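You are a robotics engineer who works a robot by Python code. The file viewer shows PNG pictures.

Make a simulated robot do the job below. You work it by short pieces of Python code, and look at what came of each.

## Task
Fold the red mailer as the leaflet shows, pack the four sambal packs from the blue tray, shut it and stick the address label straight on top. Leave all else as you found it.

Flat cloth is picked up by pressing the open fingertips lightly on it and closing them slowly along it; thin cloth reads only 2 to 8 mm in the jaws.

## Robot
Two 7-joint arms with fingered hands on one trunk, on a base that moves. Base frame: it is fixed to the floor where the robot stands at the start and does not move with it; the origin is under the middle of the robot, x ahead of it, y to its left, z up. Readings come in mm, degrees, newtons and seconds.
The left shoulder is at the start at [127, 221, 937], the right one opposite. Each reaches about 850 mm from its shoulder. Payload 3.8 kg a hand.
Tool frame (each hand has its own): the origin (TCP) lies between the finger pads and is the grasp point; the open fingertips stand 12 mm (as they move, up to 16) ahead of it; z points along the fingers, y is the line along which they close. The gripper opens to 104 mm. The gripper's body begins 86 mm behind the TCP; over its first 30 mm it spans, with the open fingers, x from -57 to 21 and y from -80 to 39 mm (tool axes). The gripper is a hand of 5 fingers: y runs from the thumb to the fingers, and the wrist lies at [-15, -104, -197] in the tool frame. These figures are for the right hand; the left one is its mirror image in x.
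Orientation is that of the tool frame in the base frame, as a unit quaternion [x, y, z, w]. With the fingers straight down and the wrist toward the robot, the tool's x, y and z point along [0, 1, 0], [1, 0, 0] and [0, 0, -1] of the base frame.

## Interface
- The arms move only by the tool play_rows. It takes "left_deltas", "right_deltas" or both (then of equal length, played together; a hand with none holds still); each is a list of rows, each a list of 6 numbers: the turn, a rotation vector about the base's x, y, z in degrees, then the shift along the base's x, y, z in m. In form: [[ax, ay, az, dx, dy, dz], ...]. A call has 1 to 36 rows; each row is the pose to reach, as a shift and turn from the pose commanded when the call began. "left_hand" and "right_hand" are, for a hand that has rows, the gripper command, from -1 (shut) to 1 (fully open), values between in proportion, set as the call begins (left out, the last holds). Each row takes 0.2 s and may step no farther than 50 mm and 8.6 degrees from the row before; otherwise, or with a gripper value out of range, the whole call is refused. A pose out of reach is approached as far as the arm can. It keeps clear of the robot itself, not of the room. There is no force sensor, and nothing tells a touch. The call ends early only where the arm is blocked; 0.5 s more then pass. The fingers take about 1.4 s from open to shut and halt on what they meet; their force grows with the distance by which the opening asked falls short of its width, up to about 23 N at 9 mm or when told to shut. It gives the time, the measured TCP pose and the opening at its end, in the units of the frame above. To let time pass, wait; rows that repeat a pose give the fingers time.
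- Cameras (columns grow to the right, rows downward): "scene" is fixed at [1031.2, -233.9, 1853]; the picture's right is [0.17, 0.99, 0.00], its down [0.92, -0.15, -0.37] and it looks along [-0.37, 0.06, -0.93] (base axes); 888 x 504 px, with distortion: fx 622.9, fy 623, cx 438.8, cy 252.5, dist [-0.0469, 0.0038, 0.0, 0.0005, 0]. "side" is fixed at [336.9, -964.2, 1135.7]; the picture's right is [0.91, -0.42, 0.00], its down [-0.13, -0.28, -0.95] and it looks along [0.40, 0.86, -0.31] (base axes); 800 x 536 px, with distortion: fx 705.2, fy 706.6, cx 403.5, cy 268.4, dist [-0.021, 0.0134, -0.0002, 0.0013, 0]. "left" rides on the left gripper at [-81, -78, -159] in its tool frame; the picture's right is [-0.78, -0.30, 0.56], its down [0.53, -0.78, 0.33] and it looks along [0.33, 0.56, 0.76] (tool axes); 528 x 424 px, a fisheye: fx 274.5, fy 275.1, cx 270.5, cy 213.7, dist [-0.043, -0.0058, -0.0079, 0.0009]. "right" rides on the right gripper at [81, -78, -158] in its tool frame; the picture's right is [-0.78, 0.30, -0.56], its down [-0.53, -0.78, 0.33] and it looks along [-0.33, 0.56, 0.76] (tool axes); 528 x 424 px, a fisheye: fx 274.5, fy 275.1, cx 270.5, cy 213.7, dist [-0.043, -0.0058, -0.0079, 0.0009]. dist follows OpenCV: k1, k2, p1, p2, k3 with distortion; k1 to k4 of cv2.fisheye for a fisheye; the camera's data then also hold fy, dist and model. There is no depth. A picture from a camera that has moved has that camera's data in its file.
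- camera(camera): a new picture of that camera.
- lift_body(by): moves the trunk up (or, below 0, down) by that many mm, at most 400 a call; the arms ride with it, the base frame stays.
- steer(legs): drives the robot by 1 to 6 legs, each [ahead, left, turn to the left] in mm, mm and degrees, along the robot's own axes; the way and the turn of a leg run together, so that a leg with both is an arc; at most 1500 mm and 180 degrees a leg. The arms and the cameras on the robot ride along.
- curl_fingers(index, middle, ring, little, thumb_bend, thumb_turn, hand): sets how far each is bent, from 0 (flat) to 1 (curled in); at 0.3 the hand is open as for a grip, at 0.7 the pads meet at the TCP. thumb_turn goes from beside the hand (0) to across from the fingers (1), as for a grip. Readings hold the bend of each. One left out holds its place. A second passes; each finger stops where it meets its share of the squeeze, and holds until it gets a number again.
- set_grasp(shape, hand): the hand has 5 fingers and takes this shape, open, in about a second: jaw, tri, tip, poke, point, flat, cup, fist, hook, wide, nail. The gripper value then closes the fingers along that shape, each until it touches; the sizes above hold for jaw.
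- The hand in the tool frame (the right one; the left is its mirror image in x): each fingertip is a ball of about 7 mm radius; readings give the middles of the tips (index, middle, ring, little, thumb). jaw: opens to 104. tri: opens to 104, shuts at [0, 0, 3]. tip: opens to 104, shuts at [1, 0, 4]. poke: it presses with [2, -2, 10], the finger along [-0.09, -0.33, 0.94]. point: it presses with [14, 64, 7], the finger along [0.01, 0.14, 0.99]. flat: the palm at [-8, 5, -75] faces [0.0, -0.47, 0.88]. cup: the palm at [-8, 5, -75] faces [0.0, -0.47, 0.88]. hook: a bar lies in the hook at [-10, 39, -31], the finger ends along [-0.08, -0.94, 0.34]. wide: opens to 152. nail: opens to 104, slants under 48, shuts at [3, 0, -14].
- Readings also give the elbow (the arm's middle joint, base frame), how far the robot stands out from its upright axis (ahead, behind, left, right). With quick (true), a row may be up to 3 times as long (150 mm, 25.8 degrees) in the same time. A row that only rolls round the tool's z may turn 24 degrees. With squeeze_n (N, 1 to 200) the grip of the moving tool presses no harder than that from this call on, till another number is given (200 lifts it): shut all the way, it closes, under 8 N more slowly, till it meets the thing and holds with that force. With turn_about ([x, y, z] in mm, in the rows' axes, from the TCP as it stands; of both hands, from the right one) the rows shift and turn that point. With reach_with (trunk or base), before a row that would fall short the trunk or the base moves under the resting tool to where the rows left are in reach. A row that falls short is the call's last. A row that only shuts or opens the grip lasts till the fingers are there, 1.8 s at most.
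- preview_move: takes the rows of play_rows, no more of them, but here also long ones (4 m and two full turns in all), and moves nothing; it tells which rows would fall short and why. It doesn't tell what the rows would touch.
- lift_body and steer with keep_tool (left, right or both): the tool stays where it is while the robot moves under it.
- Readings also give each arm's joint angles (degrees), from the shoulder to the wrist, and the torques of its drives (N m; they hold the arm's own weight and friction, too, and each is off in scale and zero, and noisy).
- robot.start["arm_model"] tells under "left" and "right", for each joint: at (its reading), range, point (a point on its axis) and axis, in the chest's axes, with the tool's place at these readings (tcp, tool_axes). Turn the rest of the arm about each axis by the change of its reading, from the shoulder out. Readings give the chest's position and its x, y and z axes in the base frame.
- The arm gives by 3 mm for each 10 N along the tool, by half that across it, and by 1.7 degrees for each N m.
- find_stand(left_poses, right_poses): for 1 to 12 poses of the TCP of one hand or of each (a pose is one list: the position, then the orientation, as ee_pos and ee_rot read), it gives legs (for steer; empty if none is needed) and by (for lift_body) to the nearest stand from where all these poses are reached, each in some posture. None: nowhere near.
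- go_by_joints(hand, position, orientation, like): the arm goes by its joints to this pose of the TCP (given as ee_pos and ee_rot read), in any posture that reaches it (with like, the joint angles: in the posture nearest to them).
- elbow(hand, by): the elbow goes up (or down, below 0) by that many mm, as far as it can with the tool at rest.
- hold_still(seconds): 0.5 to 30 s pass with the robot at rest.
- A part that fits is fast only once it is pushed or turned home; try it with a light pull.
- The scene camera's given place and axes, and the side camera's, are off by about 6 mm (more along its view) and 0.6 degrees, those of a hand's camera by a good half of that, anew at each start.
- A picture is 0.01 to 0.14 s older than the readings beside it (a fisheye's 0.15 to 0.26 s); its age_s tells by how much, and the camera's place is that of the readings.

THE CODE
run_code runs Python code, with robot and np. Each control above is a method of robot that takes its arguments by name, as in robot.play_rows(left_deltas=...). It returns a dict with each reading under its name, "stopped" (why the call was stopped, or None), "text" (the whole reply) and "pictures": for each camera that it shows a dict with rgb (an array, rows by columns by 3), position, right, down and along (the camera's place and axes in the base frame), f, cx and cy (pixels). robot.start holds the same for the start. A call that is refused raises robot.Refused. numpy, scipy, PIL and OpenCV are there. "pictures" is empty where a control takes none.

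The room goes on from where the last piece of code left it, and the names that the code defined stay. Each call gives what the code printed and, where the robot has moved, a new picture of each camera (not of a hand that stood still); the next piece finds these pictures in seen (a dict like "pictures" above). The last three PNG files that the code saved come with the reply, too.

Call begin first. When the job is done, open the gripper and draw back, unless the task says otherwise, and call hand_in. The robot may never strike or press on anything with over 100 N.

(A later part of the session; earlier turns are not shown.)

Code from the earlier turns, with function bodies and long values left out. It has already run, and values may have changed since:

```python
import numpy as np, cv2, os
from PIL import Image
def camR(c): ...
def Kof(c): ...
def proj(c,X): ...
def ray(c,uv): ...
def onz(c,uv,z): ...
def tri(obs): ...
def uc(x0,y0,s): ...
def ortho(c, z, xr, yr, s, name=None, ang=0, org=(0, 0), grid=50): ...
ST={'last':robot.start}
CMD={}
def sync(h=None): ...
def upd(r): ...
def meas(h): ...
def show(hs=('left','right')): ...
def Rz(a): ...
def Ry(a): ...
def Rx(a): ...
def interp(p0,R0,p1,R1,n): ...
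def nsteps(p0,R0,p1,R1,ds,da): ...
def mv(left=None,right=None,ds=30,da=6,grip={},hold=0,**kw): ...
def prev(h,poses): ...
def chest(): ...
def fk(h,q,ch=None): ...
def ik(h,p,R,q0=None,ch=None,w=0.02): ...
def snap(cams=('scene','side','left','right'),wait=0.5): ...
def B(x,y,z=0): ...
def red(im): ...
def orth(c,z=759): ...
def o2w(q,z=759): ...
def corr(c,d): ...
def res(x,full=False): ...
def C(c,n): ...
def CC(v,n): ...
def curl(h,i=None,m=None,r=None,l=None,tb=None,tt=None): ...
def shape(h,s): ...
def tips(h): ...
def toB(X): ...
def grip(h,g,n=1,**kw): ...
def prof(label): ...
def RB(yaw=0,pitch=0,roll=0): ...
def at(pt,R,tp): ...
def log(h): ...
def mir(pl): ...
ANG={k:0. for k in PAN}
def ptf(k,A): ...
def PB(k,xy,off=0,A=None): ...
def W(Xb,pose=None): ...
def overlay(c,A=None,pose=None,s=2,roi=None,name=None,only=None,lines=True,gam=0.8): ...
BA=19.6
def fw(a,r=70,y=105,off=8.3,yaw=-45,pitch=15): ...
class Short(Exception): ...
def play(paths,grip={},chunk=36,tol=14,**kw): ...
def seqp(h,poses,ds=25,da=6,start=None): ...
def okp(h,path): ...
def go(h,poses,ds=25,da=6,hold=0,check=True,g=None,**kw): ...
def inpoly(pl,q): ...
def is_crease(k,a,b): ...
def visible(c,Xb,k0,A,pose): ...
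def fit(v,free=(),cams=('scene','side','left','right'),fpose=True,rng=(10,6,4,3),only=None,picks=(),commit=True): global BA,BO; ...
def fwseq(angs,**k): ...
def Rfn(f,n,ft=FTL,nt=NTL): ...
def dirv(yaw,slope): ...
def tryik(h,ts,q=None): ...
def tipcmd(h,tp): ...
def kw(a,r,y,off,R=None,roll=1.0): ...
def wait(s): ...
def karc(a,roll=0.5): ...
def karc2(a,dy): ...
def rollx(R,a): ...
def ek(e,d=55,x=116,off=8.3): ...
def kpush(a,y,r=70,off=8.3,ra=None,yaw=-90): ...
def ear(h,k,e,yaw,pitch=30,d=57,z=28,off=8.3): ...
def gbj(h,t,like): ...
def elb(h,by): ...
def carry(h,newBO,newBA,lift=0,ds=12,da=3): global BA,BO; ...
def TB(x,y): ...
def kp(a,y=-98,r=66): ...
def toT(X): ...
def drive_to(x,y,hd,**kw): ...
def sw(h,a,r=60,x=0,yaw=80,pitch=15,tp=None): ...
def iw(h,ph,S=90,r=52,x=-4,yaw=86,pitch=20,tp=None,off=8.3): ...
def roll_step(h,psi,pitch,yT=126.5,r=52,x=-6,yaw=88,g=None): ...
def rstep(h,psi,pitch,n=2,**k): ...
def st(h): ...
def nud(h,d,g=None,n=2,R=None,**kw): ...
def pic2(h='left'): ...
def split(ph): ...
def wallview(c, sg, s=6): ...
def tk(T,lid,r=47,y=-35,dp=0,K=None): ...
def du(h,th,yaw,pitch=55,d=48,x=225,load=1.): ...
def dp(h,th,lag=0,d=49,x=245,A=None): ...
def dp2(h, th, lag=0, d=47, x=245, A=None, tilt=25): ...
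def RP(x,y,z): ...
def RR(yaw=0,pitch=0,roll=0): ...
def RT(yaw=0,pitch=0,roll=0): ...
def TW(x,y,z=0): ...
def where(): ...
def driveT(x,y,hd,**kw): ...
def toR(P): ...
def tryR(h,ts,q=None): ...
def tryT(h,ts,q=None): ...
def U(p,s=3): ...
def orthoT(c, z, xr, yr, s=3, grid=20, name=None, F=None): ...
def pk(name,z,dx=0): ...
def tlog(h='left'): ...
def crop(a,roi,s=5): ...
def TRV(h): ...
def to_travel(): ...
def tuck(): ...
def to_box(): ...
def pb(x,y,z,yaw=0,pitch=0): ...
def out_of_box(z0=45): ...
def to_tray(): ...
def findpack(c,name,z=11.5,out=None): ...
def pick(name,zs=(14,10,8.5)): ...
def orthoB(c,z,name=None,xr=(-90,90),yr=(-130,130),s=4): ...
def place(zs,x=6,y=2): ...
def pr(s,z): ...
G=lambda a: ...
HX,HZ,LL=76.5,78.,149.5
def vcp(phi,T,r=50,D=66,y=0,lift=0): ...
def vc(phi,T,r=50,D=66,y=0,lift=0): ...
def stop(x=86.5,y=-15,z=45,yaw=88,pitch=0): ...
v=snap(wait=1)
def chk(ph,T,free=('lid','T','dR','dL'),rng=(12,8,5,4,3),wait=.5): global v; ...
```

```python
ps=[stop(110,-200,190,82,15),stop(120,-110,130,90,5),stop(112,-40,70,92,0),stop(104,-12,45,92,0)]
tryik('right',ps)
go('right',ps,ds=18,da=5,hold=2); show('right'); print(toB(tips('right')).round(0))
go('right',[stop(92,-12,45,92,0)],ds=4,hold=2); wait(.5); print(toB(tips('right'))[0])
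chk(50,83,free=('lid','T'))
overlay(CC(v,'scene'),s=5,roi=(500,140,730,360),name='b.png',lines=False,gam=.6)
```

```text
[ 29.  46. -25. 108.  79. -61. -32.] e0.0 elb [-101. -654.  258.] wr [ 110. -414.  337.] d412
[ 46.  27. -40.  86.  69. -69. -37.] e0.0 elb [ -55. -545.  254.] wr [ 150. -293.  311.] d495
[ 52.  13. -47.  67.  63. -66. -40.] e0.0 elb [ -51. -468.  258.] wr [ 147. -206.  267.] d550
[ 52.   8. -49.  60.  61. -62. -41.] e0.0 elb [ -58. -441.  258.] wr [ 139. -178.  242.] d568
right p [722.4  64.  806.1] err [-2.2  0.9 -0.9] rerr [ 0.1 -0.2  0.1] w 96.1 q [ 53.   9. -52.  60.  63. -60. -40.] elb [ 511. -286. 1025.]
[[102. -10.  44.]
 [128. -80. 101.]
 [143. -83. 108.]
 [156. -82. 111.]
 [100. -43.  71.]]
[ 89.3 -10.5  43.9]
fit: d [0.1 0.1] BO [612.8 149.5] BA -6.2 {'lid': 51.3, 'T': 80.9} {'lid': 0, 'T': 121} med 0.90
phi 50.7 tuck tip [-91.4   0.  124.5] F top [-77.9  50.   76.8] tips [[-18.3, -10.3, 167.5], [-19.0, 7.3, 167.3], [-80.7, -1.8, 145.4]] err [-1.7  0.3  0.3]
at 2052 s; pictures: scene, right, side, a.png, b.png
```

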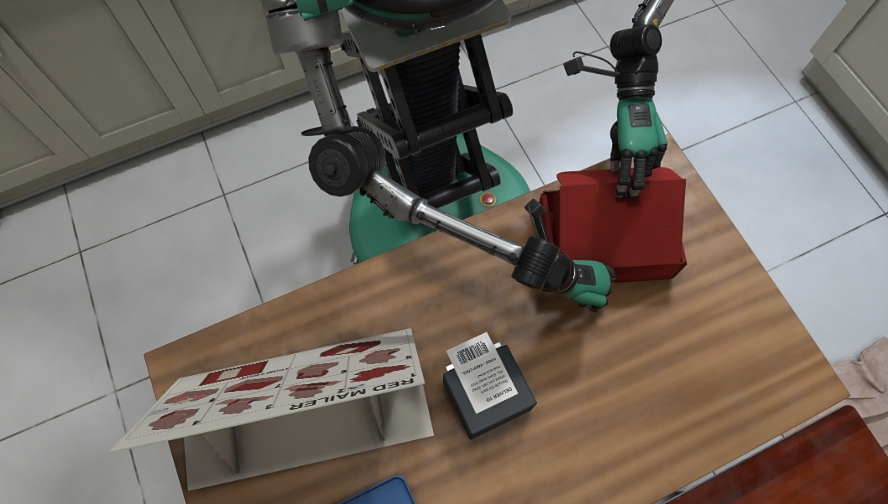

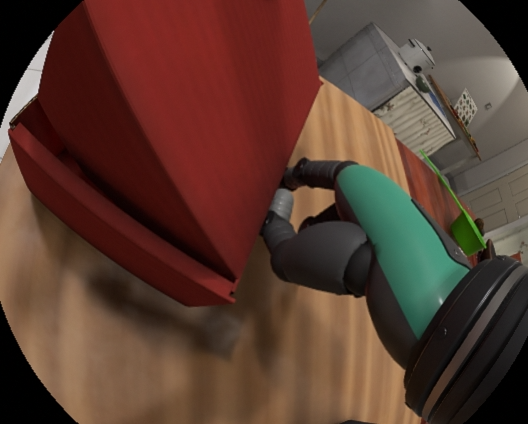

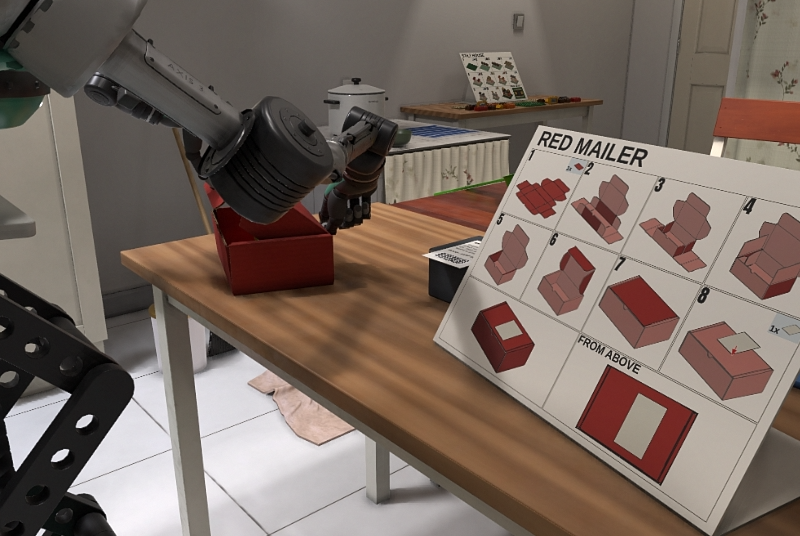

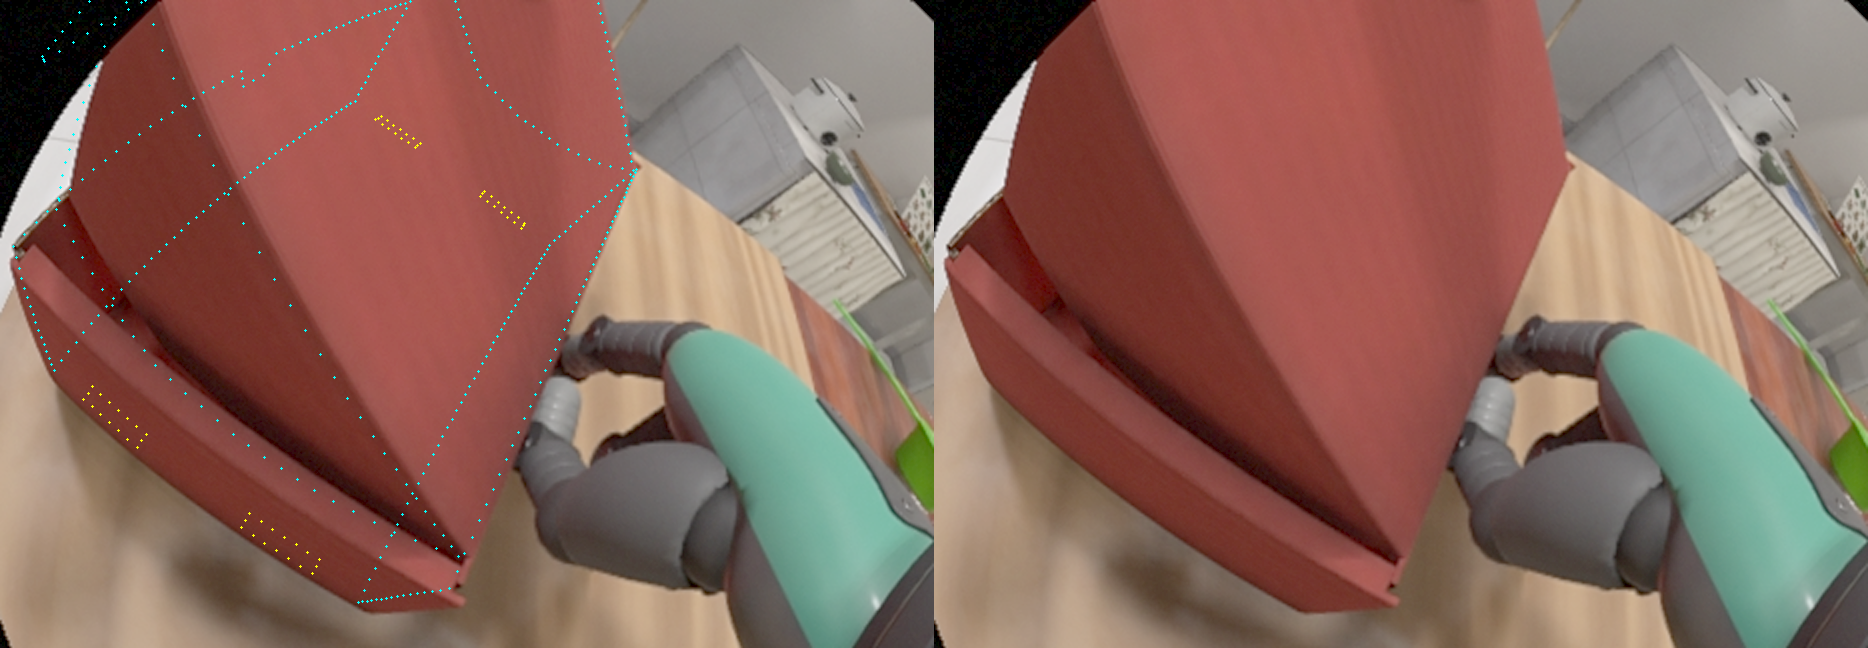

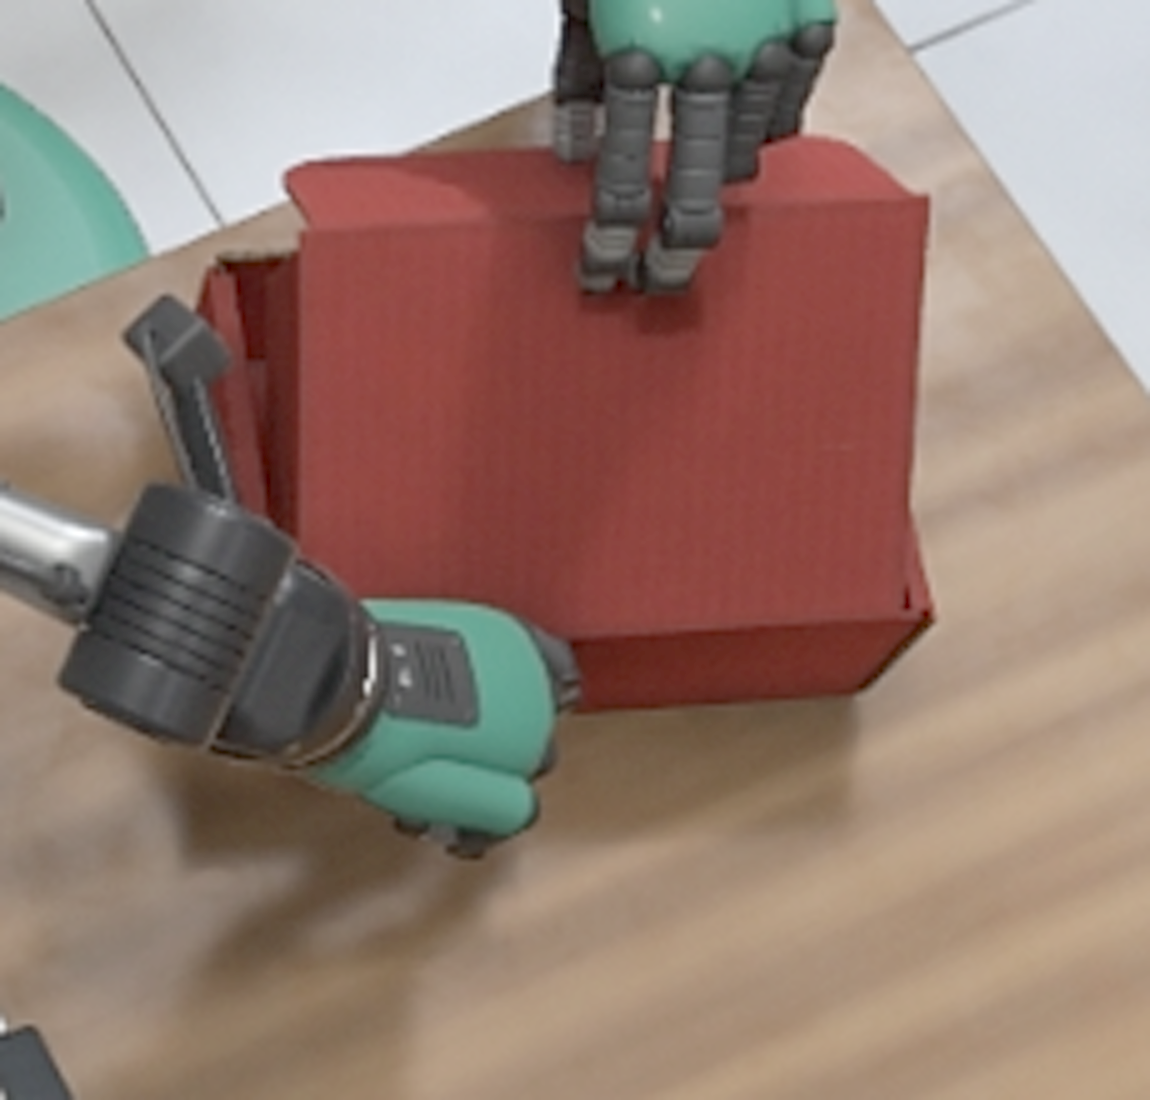

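```python
elb('right',55)
go('right',[stop(89,-8,45,95,0)],ds=4,hold=2); wait(.3); print(toB(tips('right'))[[0,4]])
go('left',[vc(52,93),vc(55,103),vc(58,109),vc(60,112)],ds=6,da=4,hold=2)
chk(60,105,free=('lid','T'),wait=0)
print(toB(tips('right'))[[0,4]])
overlay(CC(v,'left'),s=3,roi=(150,100,520,420),name='b.png',only=['F','T'],gam=.6)
overlay(CC(v,'side'),s=6,roi=(190,160,350,305),name='c.png',lines=False,gam=.6)
```

```text
right p [710.9  64.8 806.2] err [-1.7  0.4 -0.8] rerr [ 0.1 -0.2  0.1] w 96.1 q [ 67.  17. -80.  64.  84. -47. -32.] elb [ 544. -312. 1073.]
[[ 86.9  -6.8  44.5]
 [ 86.5 -39.8  71.2]]
fit: d [ 3.3 -0.8] BO [616.  148.3] BA -7.3 {'lid': 62.7, 'T': 95.7} {'lid': 0, 'T': 107} med 0.85
phi 62.0 tuck tip [-81.6   0.   81.3] F top [-77.9  50.   76.8] tips [[-17.2, -8.3, 137.7], [-17.7, 9.2, 137.9], [-74.5, -0.2, 103.7]] err [-2.5  0.5  0.2]
[[ 83.7  -4.6  44.7]
 [ 83.8 -37.3  71.1]]
at 2058 s; pictures: scene, right, left, side, a.png, b.png, c.png
```

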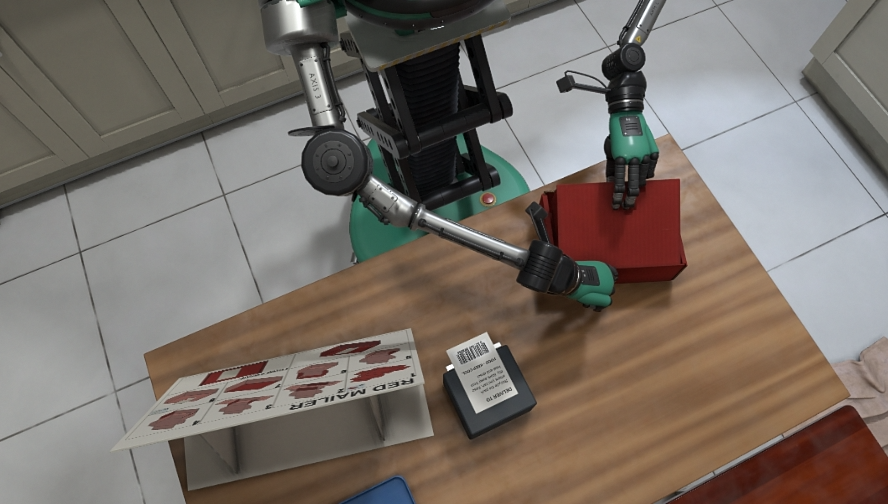

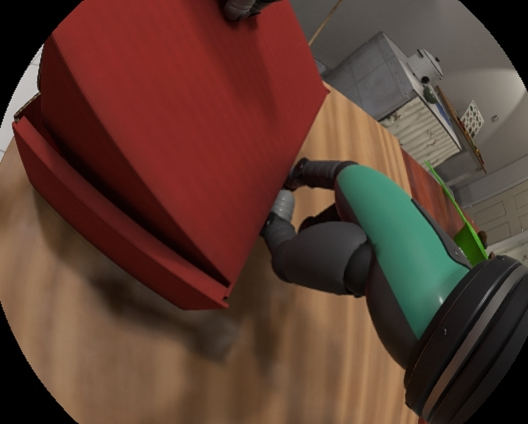

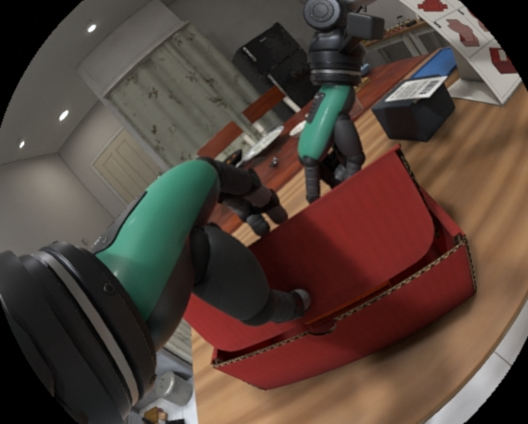

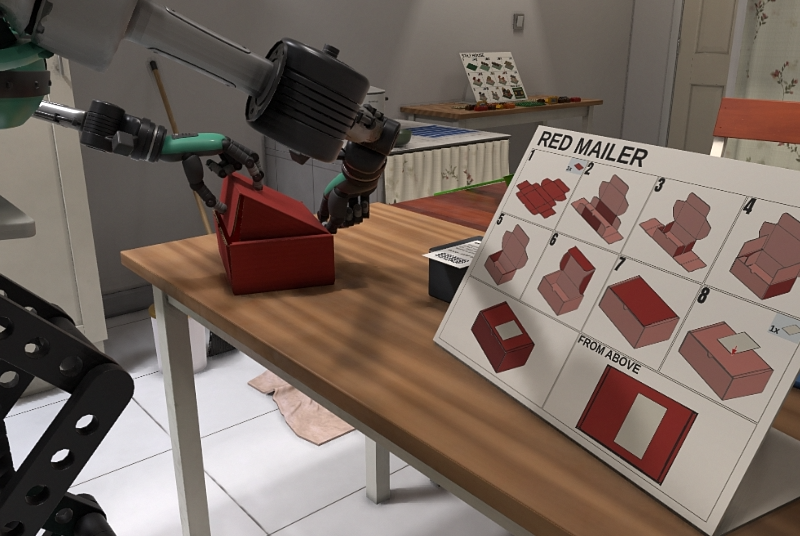

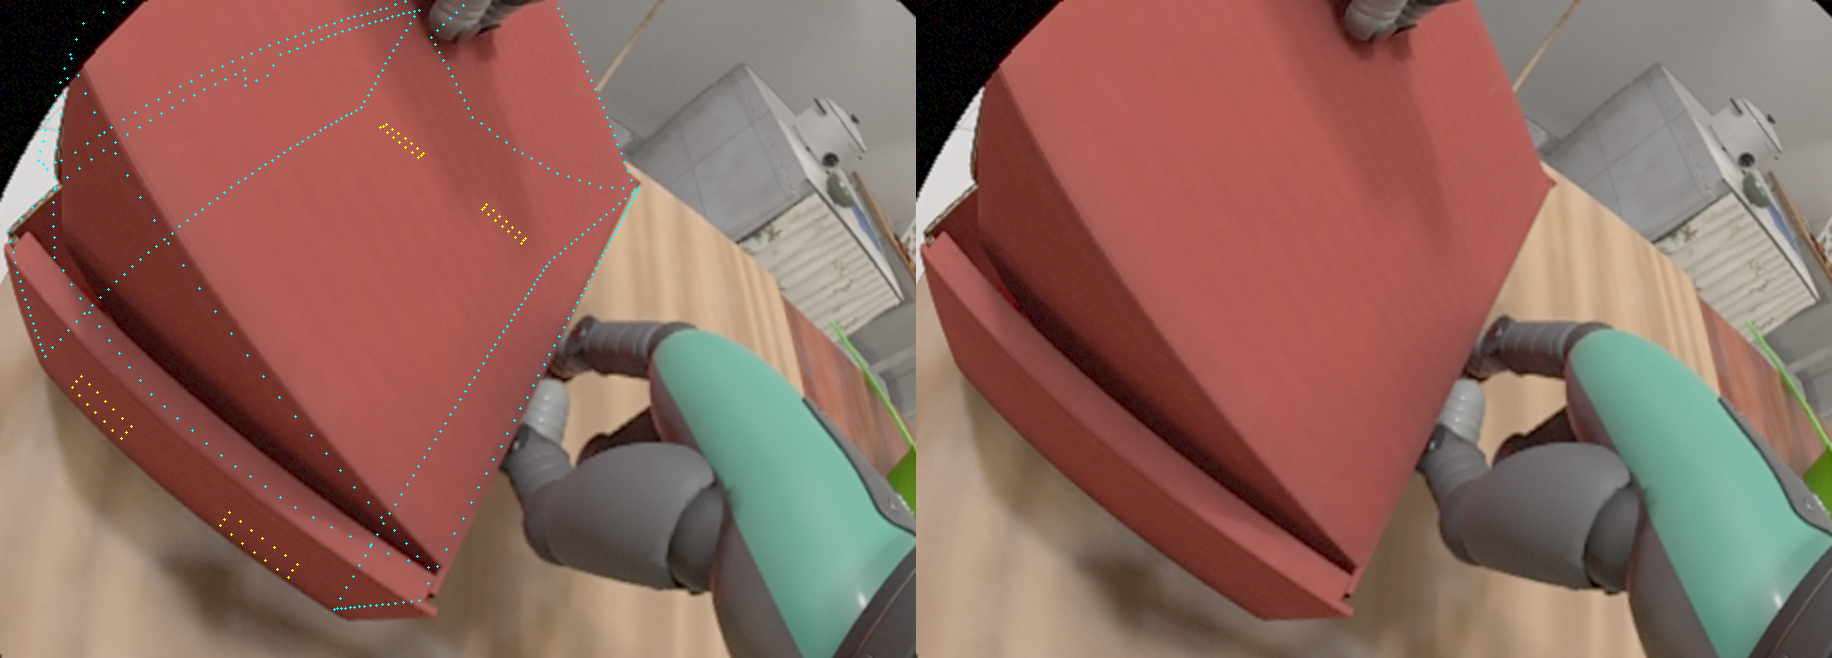

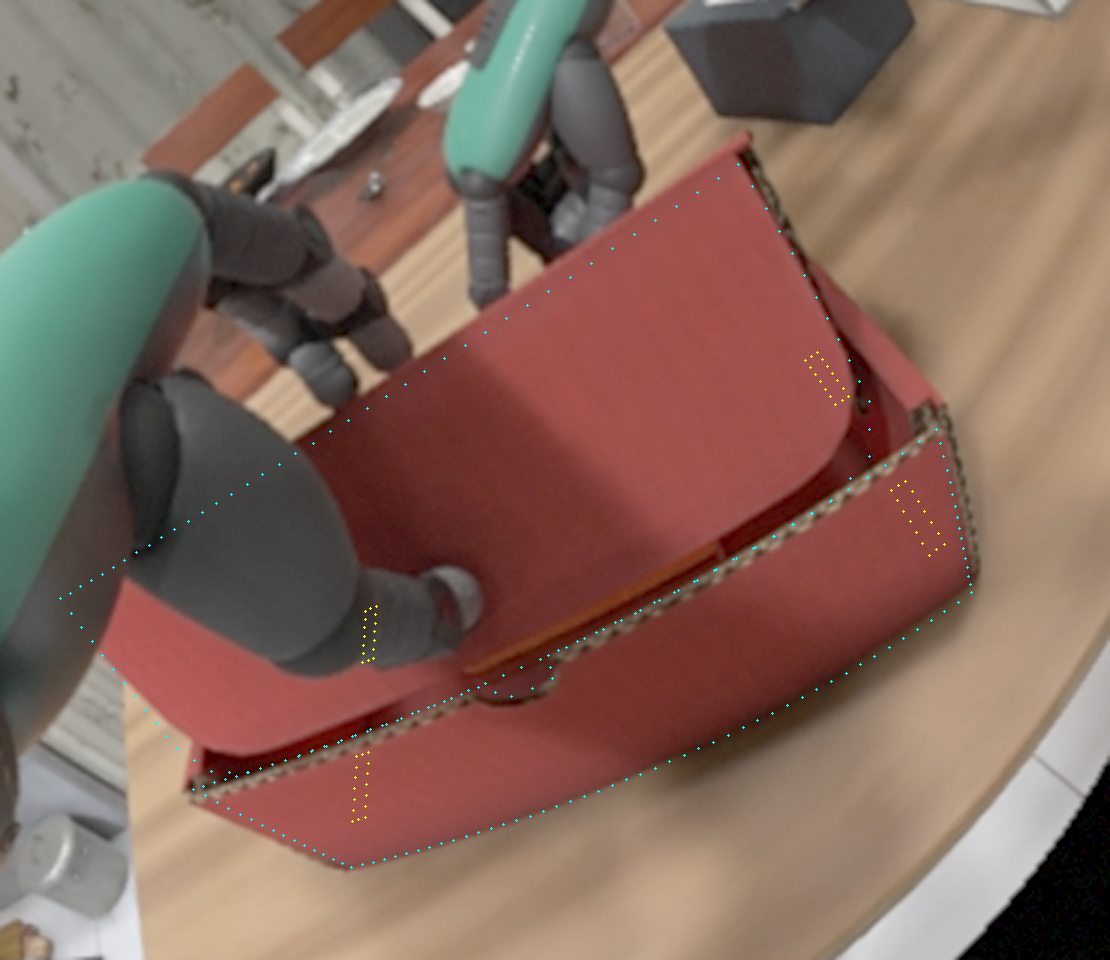

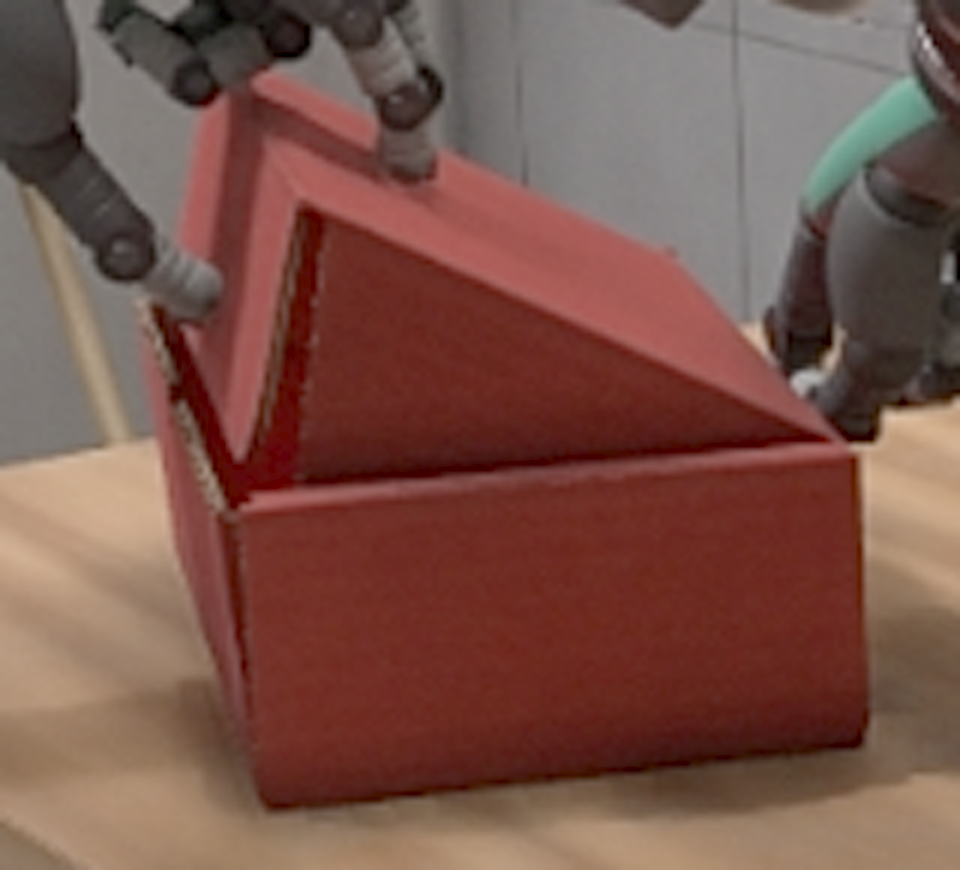

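```python
go('left',[vc(63,111),vc(66,110),vc(68,109)],ds=5,da=3,hold=1)
print(toB(tips('left'))[[0,1,4]].round(1))
v=snap(('side','left'),wait=0.5)
overlay(CC(v,'left'),s=3,roi=(150,100,520,420),name='b.png',lines=False,gam=.6)
overlay(CC(v,'side'),s=6,roi=(190,160,350,305),name='c.png',lines=False,gam=.6)
```

```text
[[-23.2  -9.9 125.3]
 [-23.3   7.6 125.4]
 [-75.5  -0.3  84.2]]
at 2059 s; pictures: scene, left, side, b.png, c.png
```

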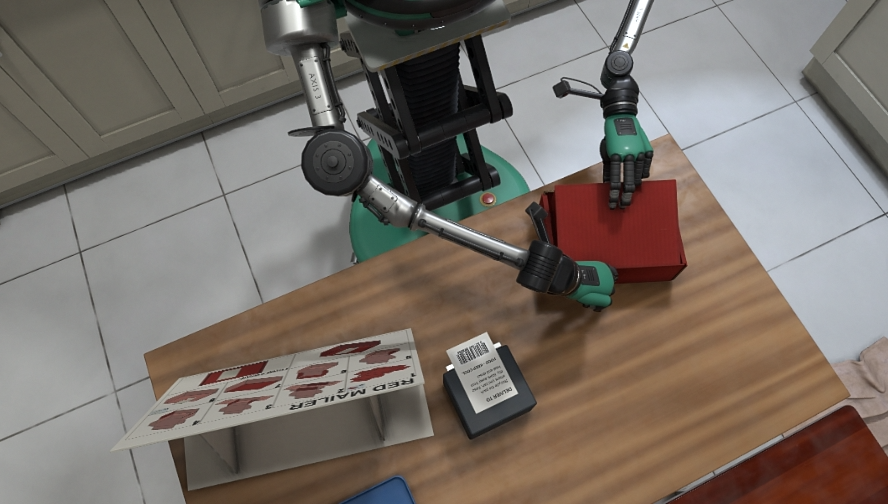

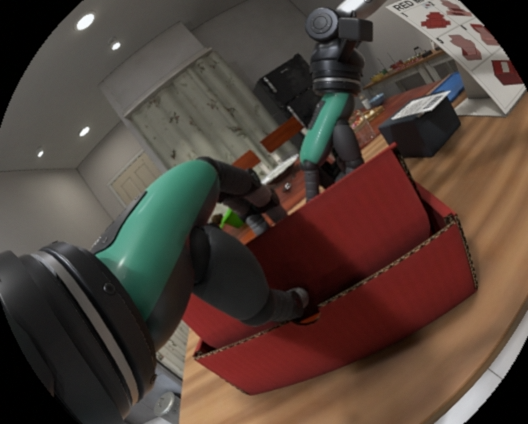

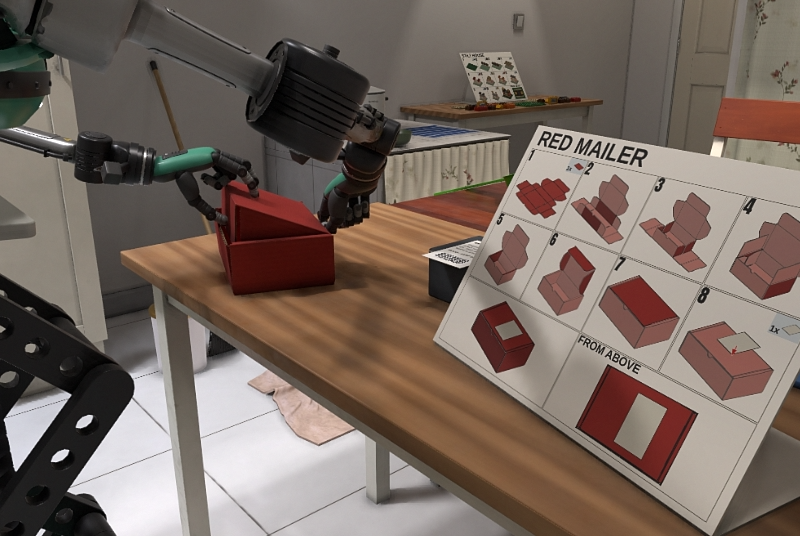

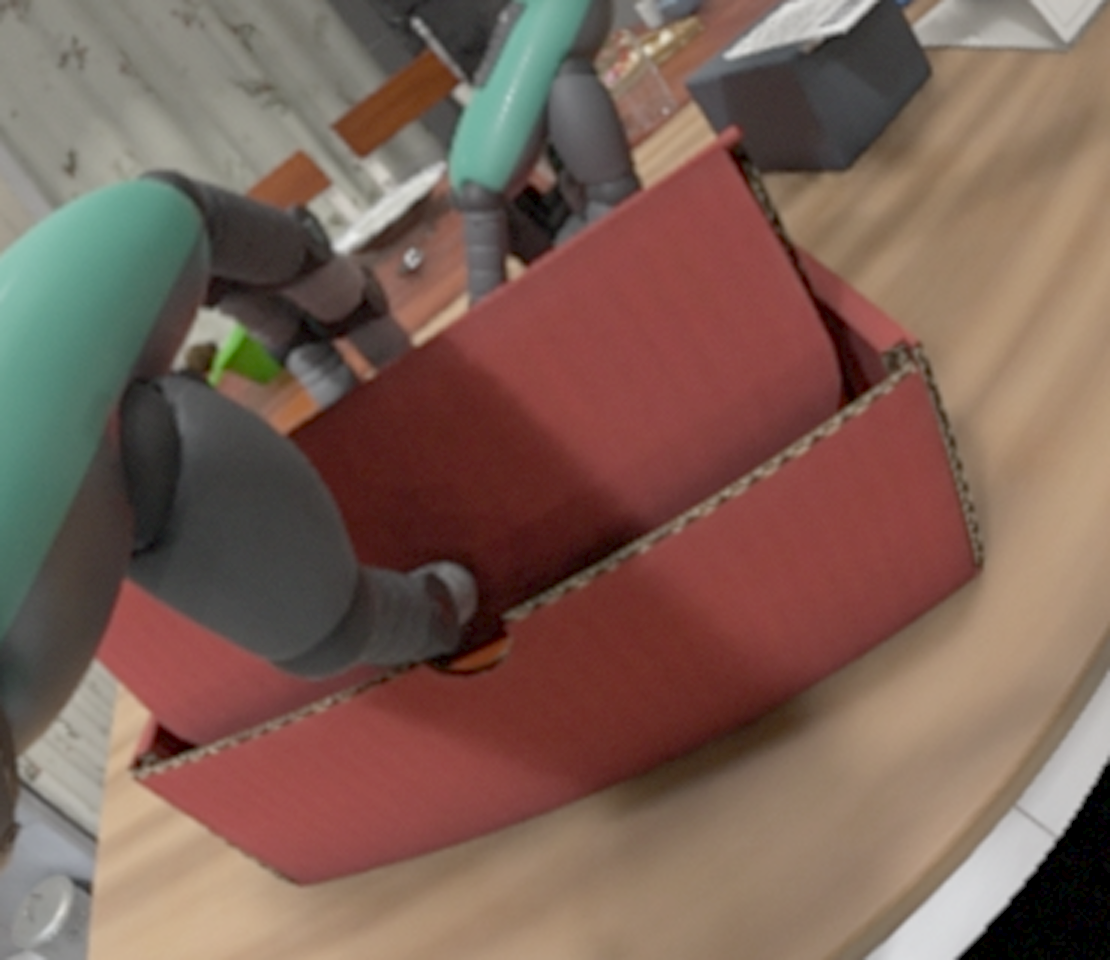

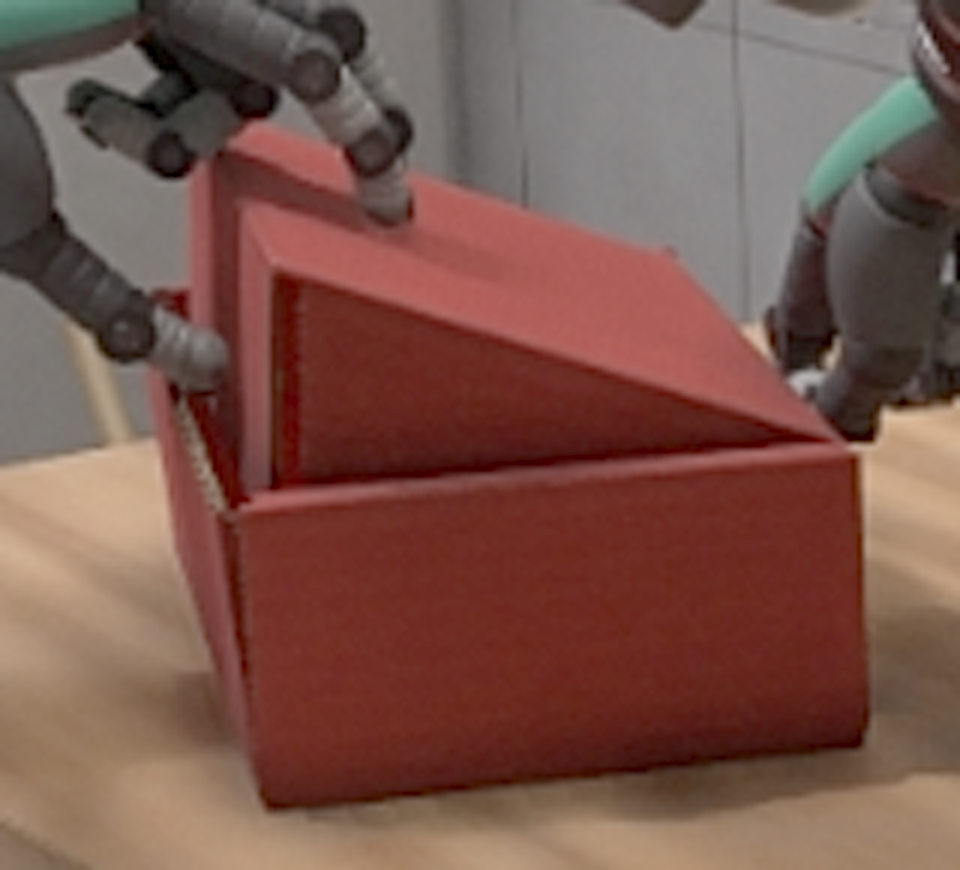

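```python
def lp(phi,pitch,s=38,off=8.3,y=0):
    f=np.radians(phi); u=np.array([-np.sin(f),np.cos(f)]); n=np.array([np.cos(f),np.sin(f)])
    P=np.array([HX,HZ])+(LL-s)*u+off*n
    return at(B(P[0],y,P[1]),RB(0,pitch),[0.3,32.3,3.8])
go('left',[lp(68.5,32),lp(70,22),lp(76,12),lp(83,4),lp(90,0)],ds=7,da=4,hold=2)
wait(.5); log('left')
ANG['lid']=88; ANG['T']=92
v=snap(wait=0.5)
overlay(CC(v,'left'),s=3,roi=(150,100,520,420),name='b.png',lines=False,gam=.6)
overlay(CC(v,'side'),s=6,roi=(190,160,350,305),name='c.png',lines=False,gam=.6)
overlay(CC(v,'right'),s=3,roi=(0,0,370,350),name='a.png',lines=False,gam=.6)
```

```text
cmd [-67.3  -0.3  90.1] err [ 0.8  0.5 -1.7] tipz [ 82.5  85.4 144.5 149.9  85.2] ft [ -9.2  31.9   5.8   9.1  31.6   2.9   0.1 -33.5   3.3] tq [ 5.3  5.6  8.8  4.5 -0.1  0.6 -0.1]
at 2064 s; pictures: scene, left, side, b.png, c.png, a.png
```

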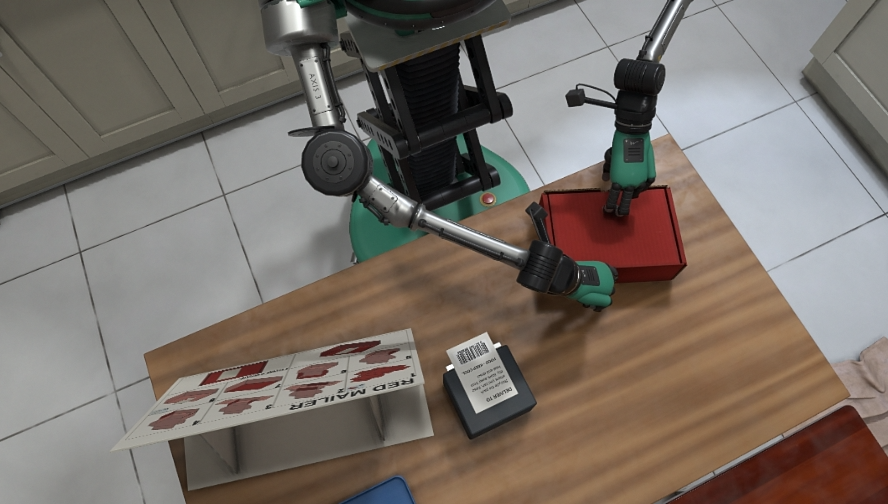

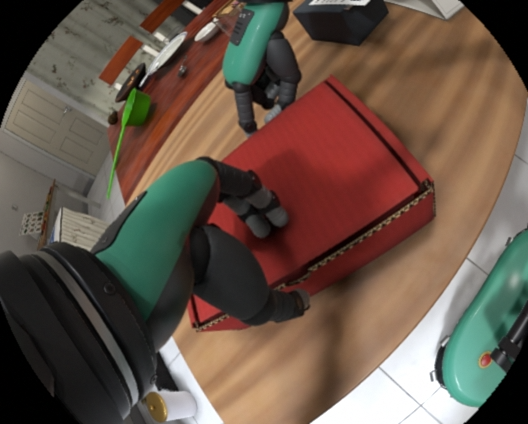

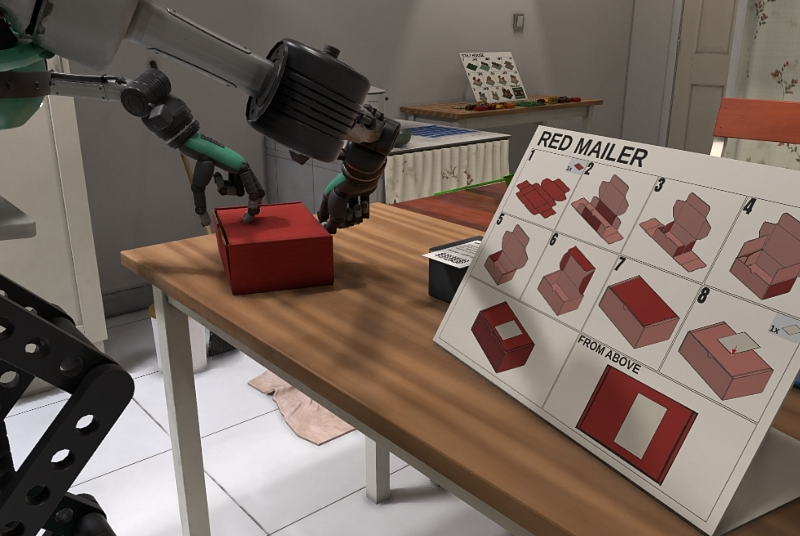

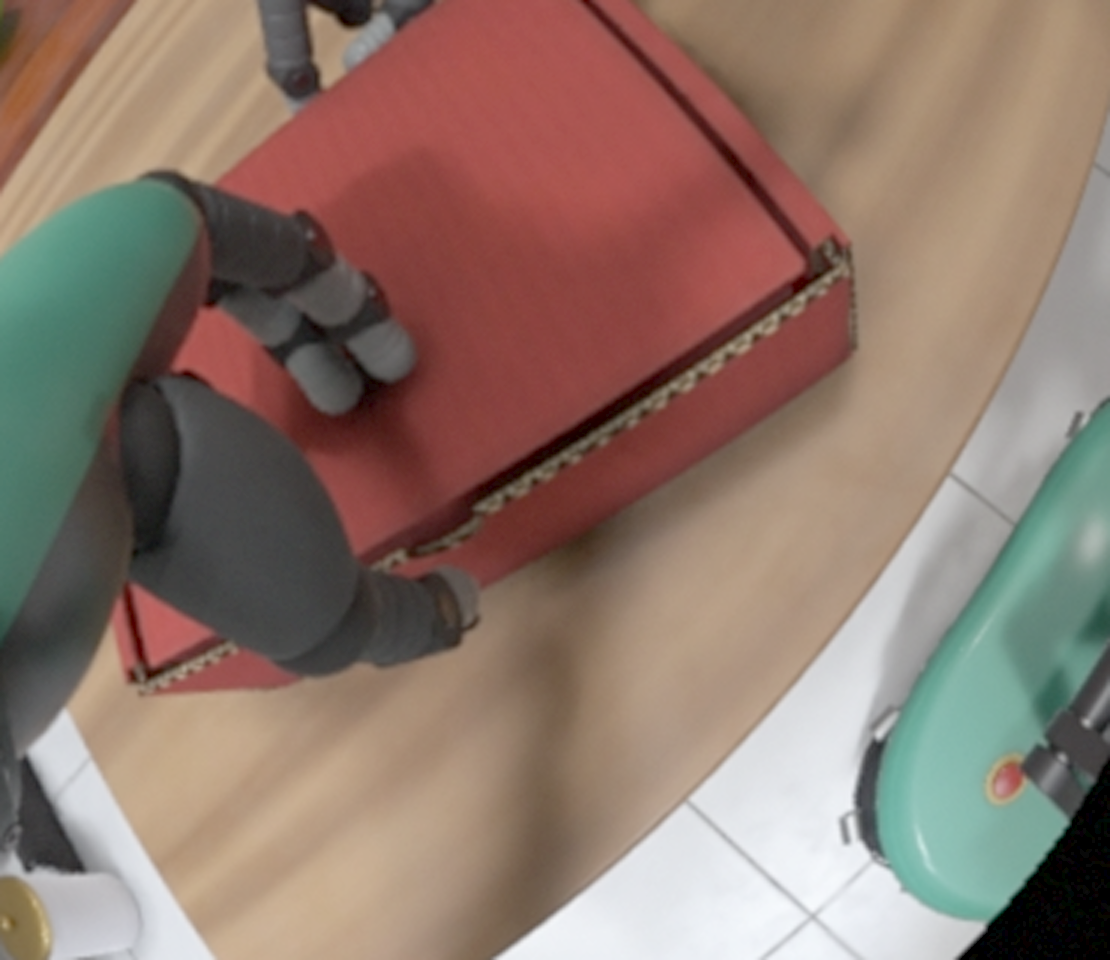

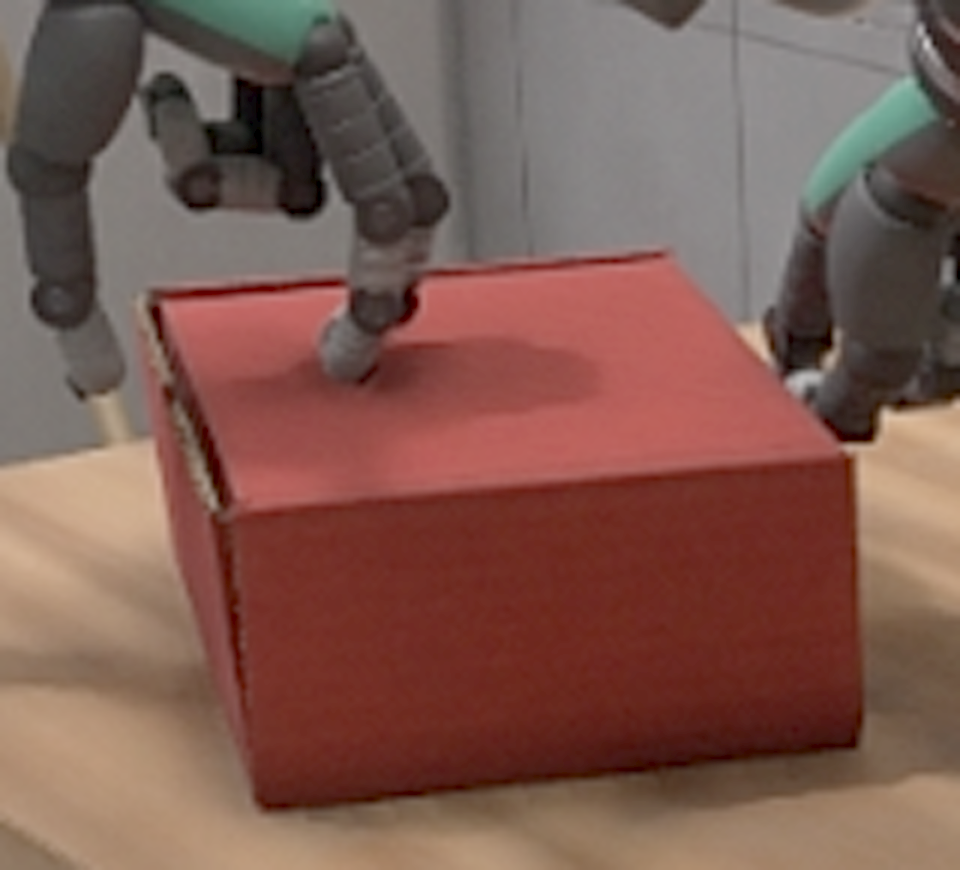

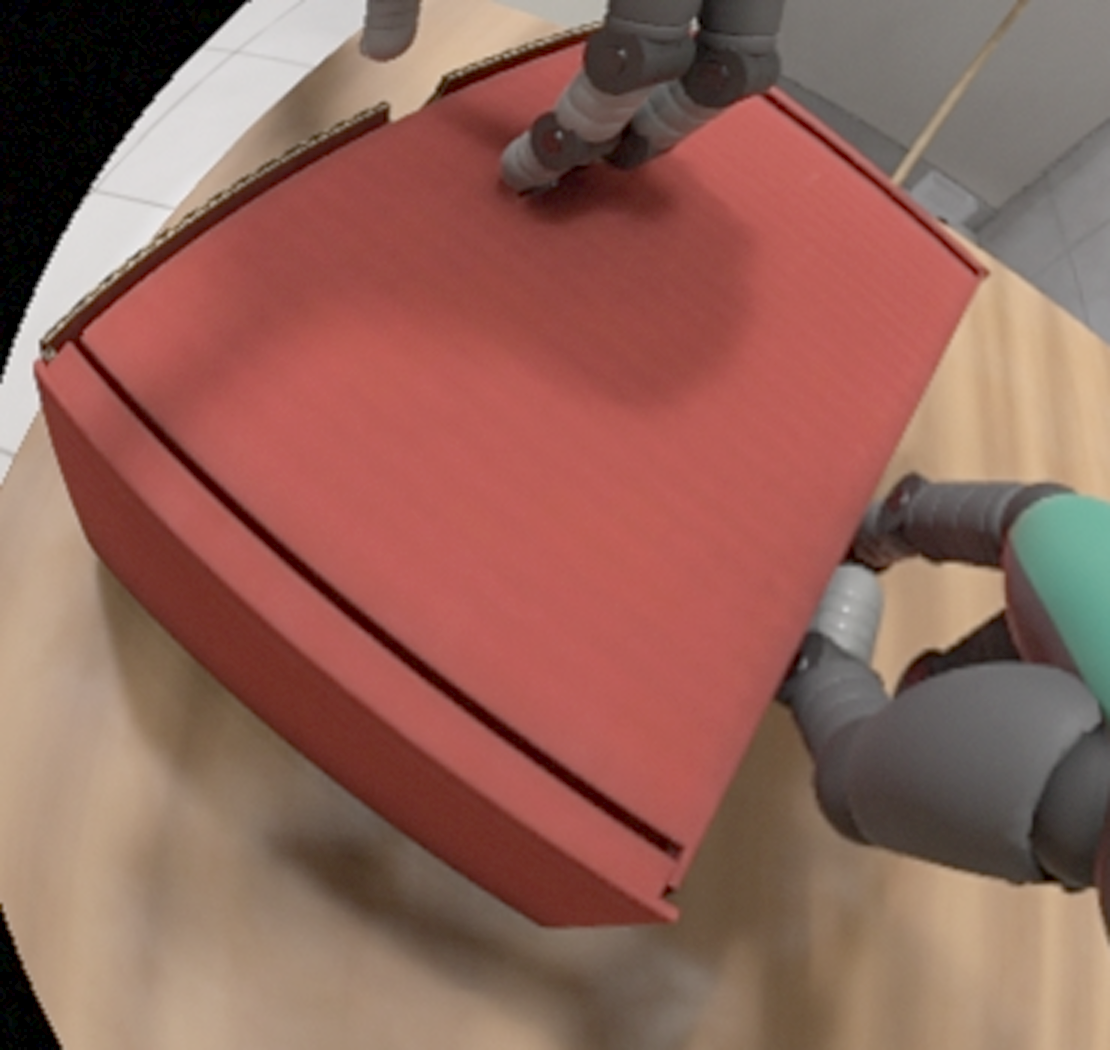

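```python
go('left',[lp(90,0,off=6.3)],ds=4,hold=1); log('left')
go('right',[stop(112,-12,48,92,0),stop(118,-60,110,90,5),stop(110,-170,190,80,10)],ds=18,da=5)
ps=[(TW(60,-230,210),RT(35,10)),(TW(110,-290,190),RT(5,5))]
tryT('right',ps)
for p,R in ps: print('cam',toT(p+R.apply([81,-78,-158])).round(0),'little',toT(p+R.apply([-58,60,-40])).round(0))
v=snap(); c=CC(v,'scene')
lab=[(447,350),(487,332),(518,393),(476,413)]
print([toT(onz(c,u,834)).round(0) for u in lab])
overlay(c,s=8,roi=(430,320,550,445),lines=False,name='a.png')
overlay(CC(v,'side'),s=12,roi=(415,225,495,310),lines=False,name='b.png',gam=.6)
```

```text
cmd [-67.3  -0.3  88.1] err [-0.8 -0.2 -0.5] tipz [ 83.7  84.6 143.7 149.1  84.4] ft [-10.3  32.6   3.8   9.1  31.6   2.9   0.1 -33.5   3.3] tq [ 5.2  5.8  8.8  4.3 -0.3  0.6  0. ]
[ 66.  59. -67. 114.  61. -50.  22.] e0.0 elbT [-271. -559.  369.] wrT [ -44. -321.  386.] d388
[ 67.  53. -67. 106.  44. -65.  49.] e0.0 elbT [-250. -540.  359.] wrT [  -9. -316.  377.] d423
cam [ -72. -223.  352.] little [ 136. -248.  260.]
cam [  12. -217.  341.] little [ 171. -343.  235.]
[array([[  96., -314.,   71.]]), array([[  96., -239.,   72.]]), array([[ 208., -239.,   72.]]), array([[ 209., -314.,   71.]])]
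at 2069 s; pictures: scene, right, side, a.png, b.png
```

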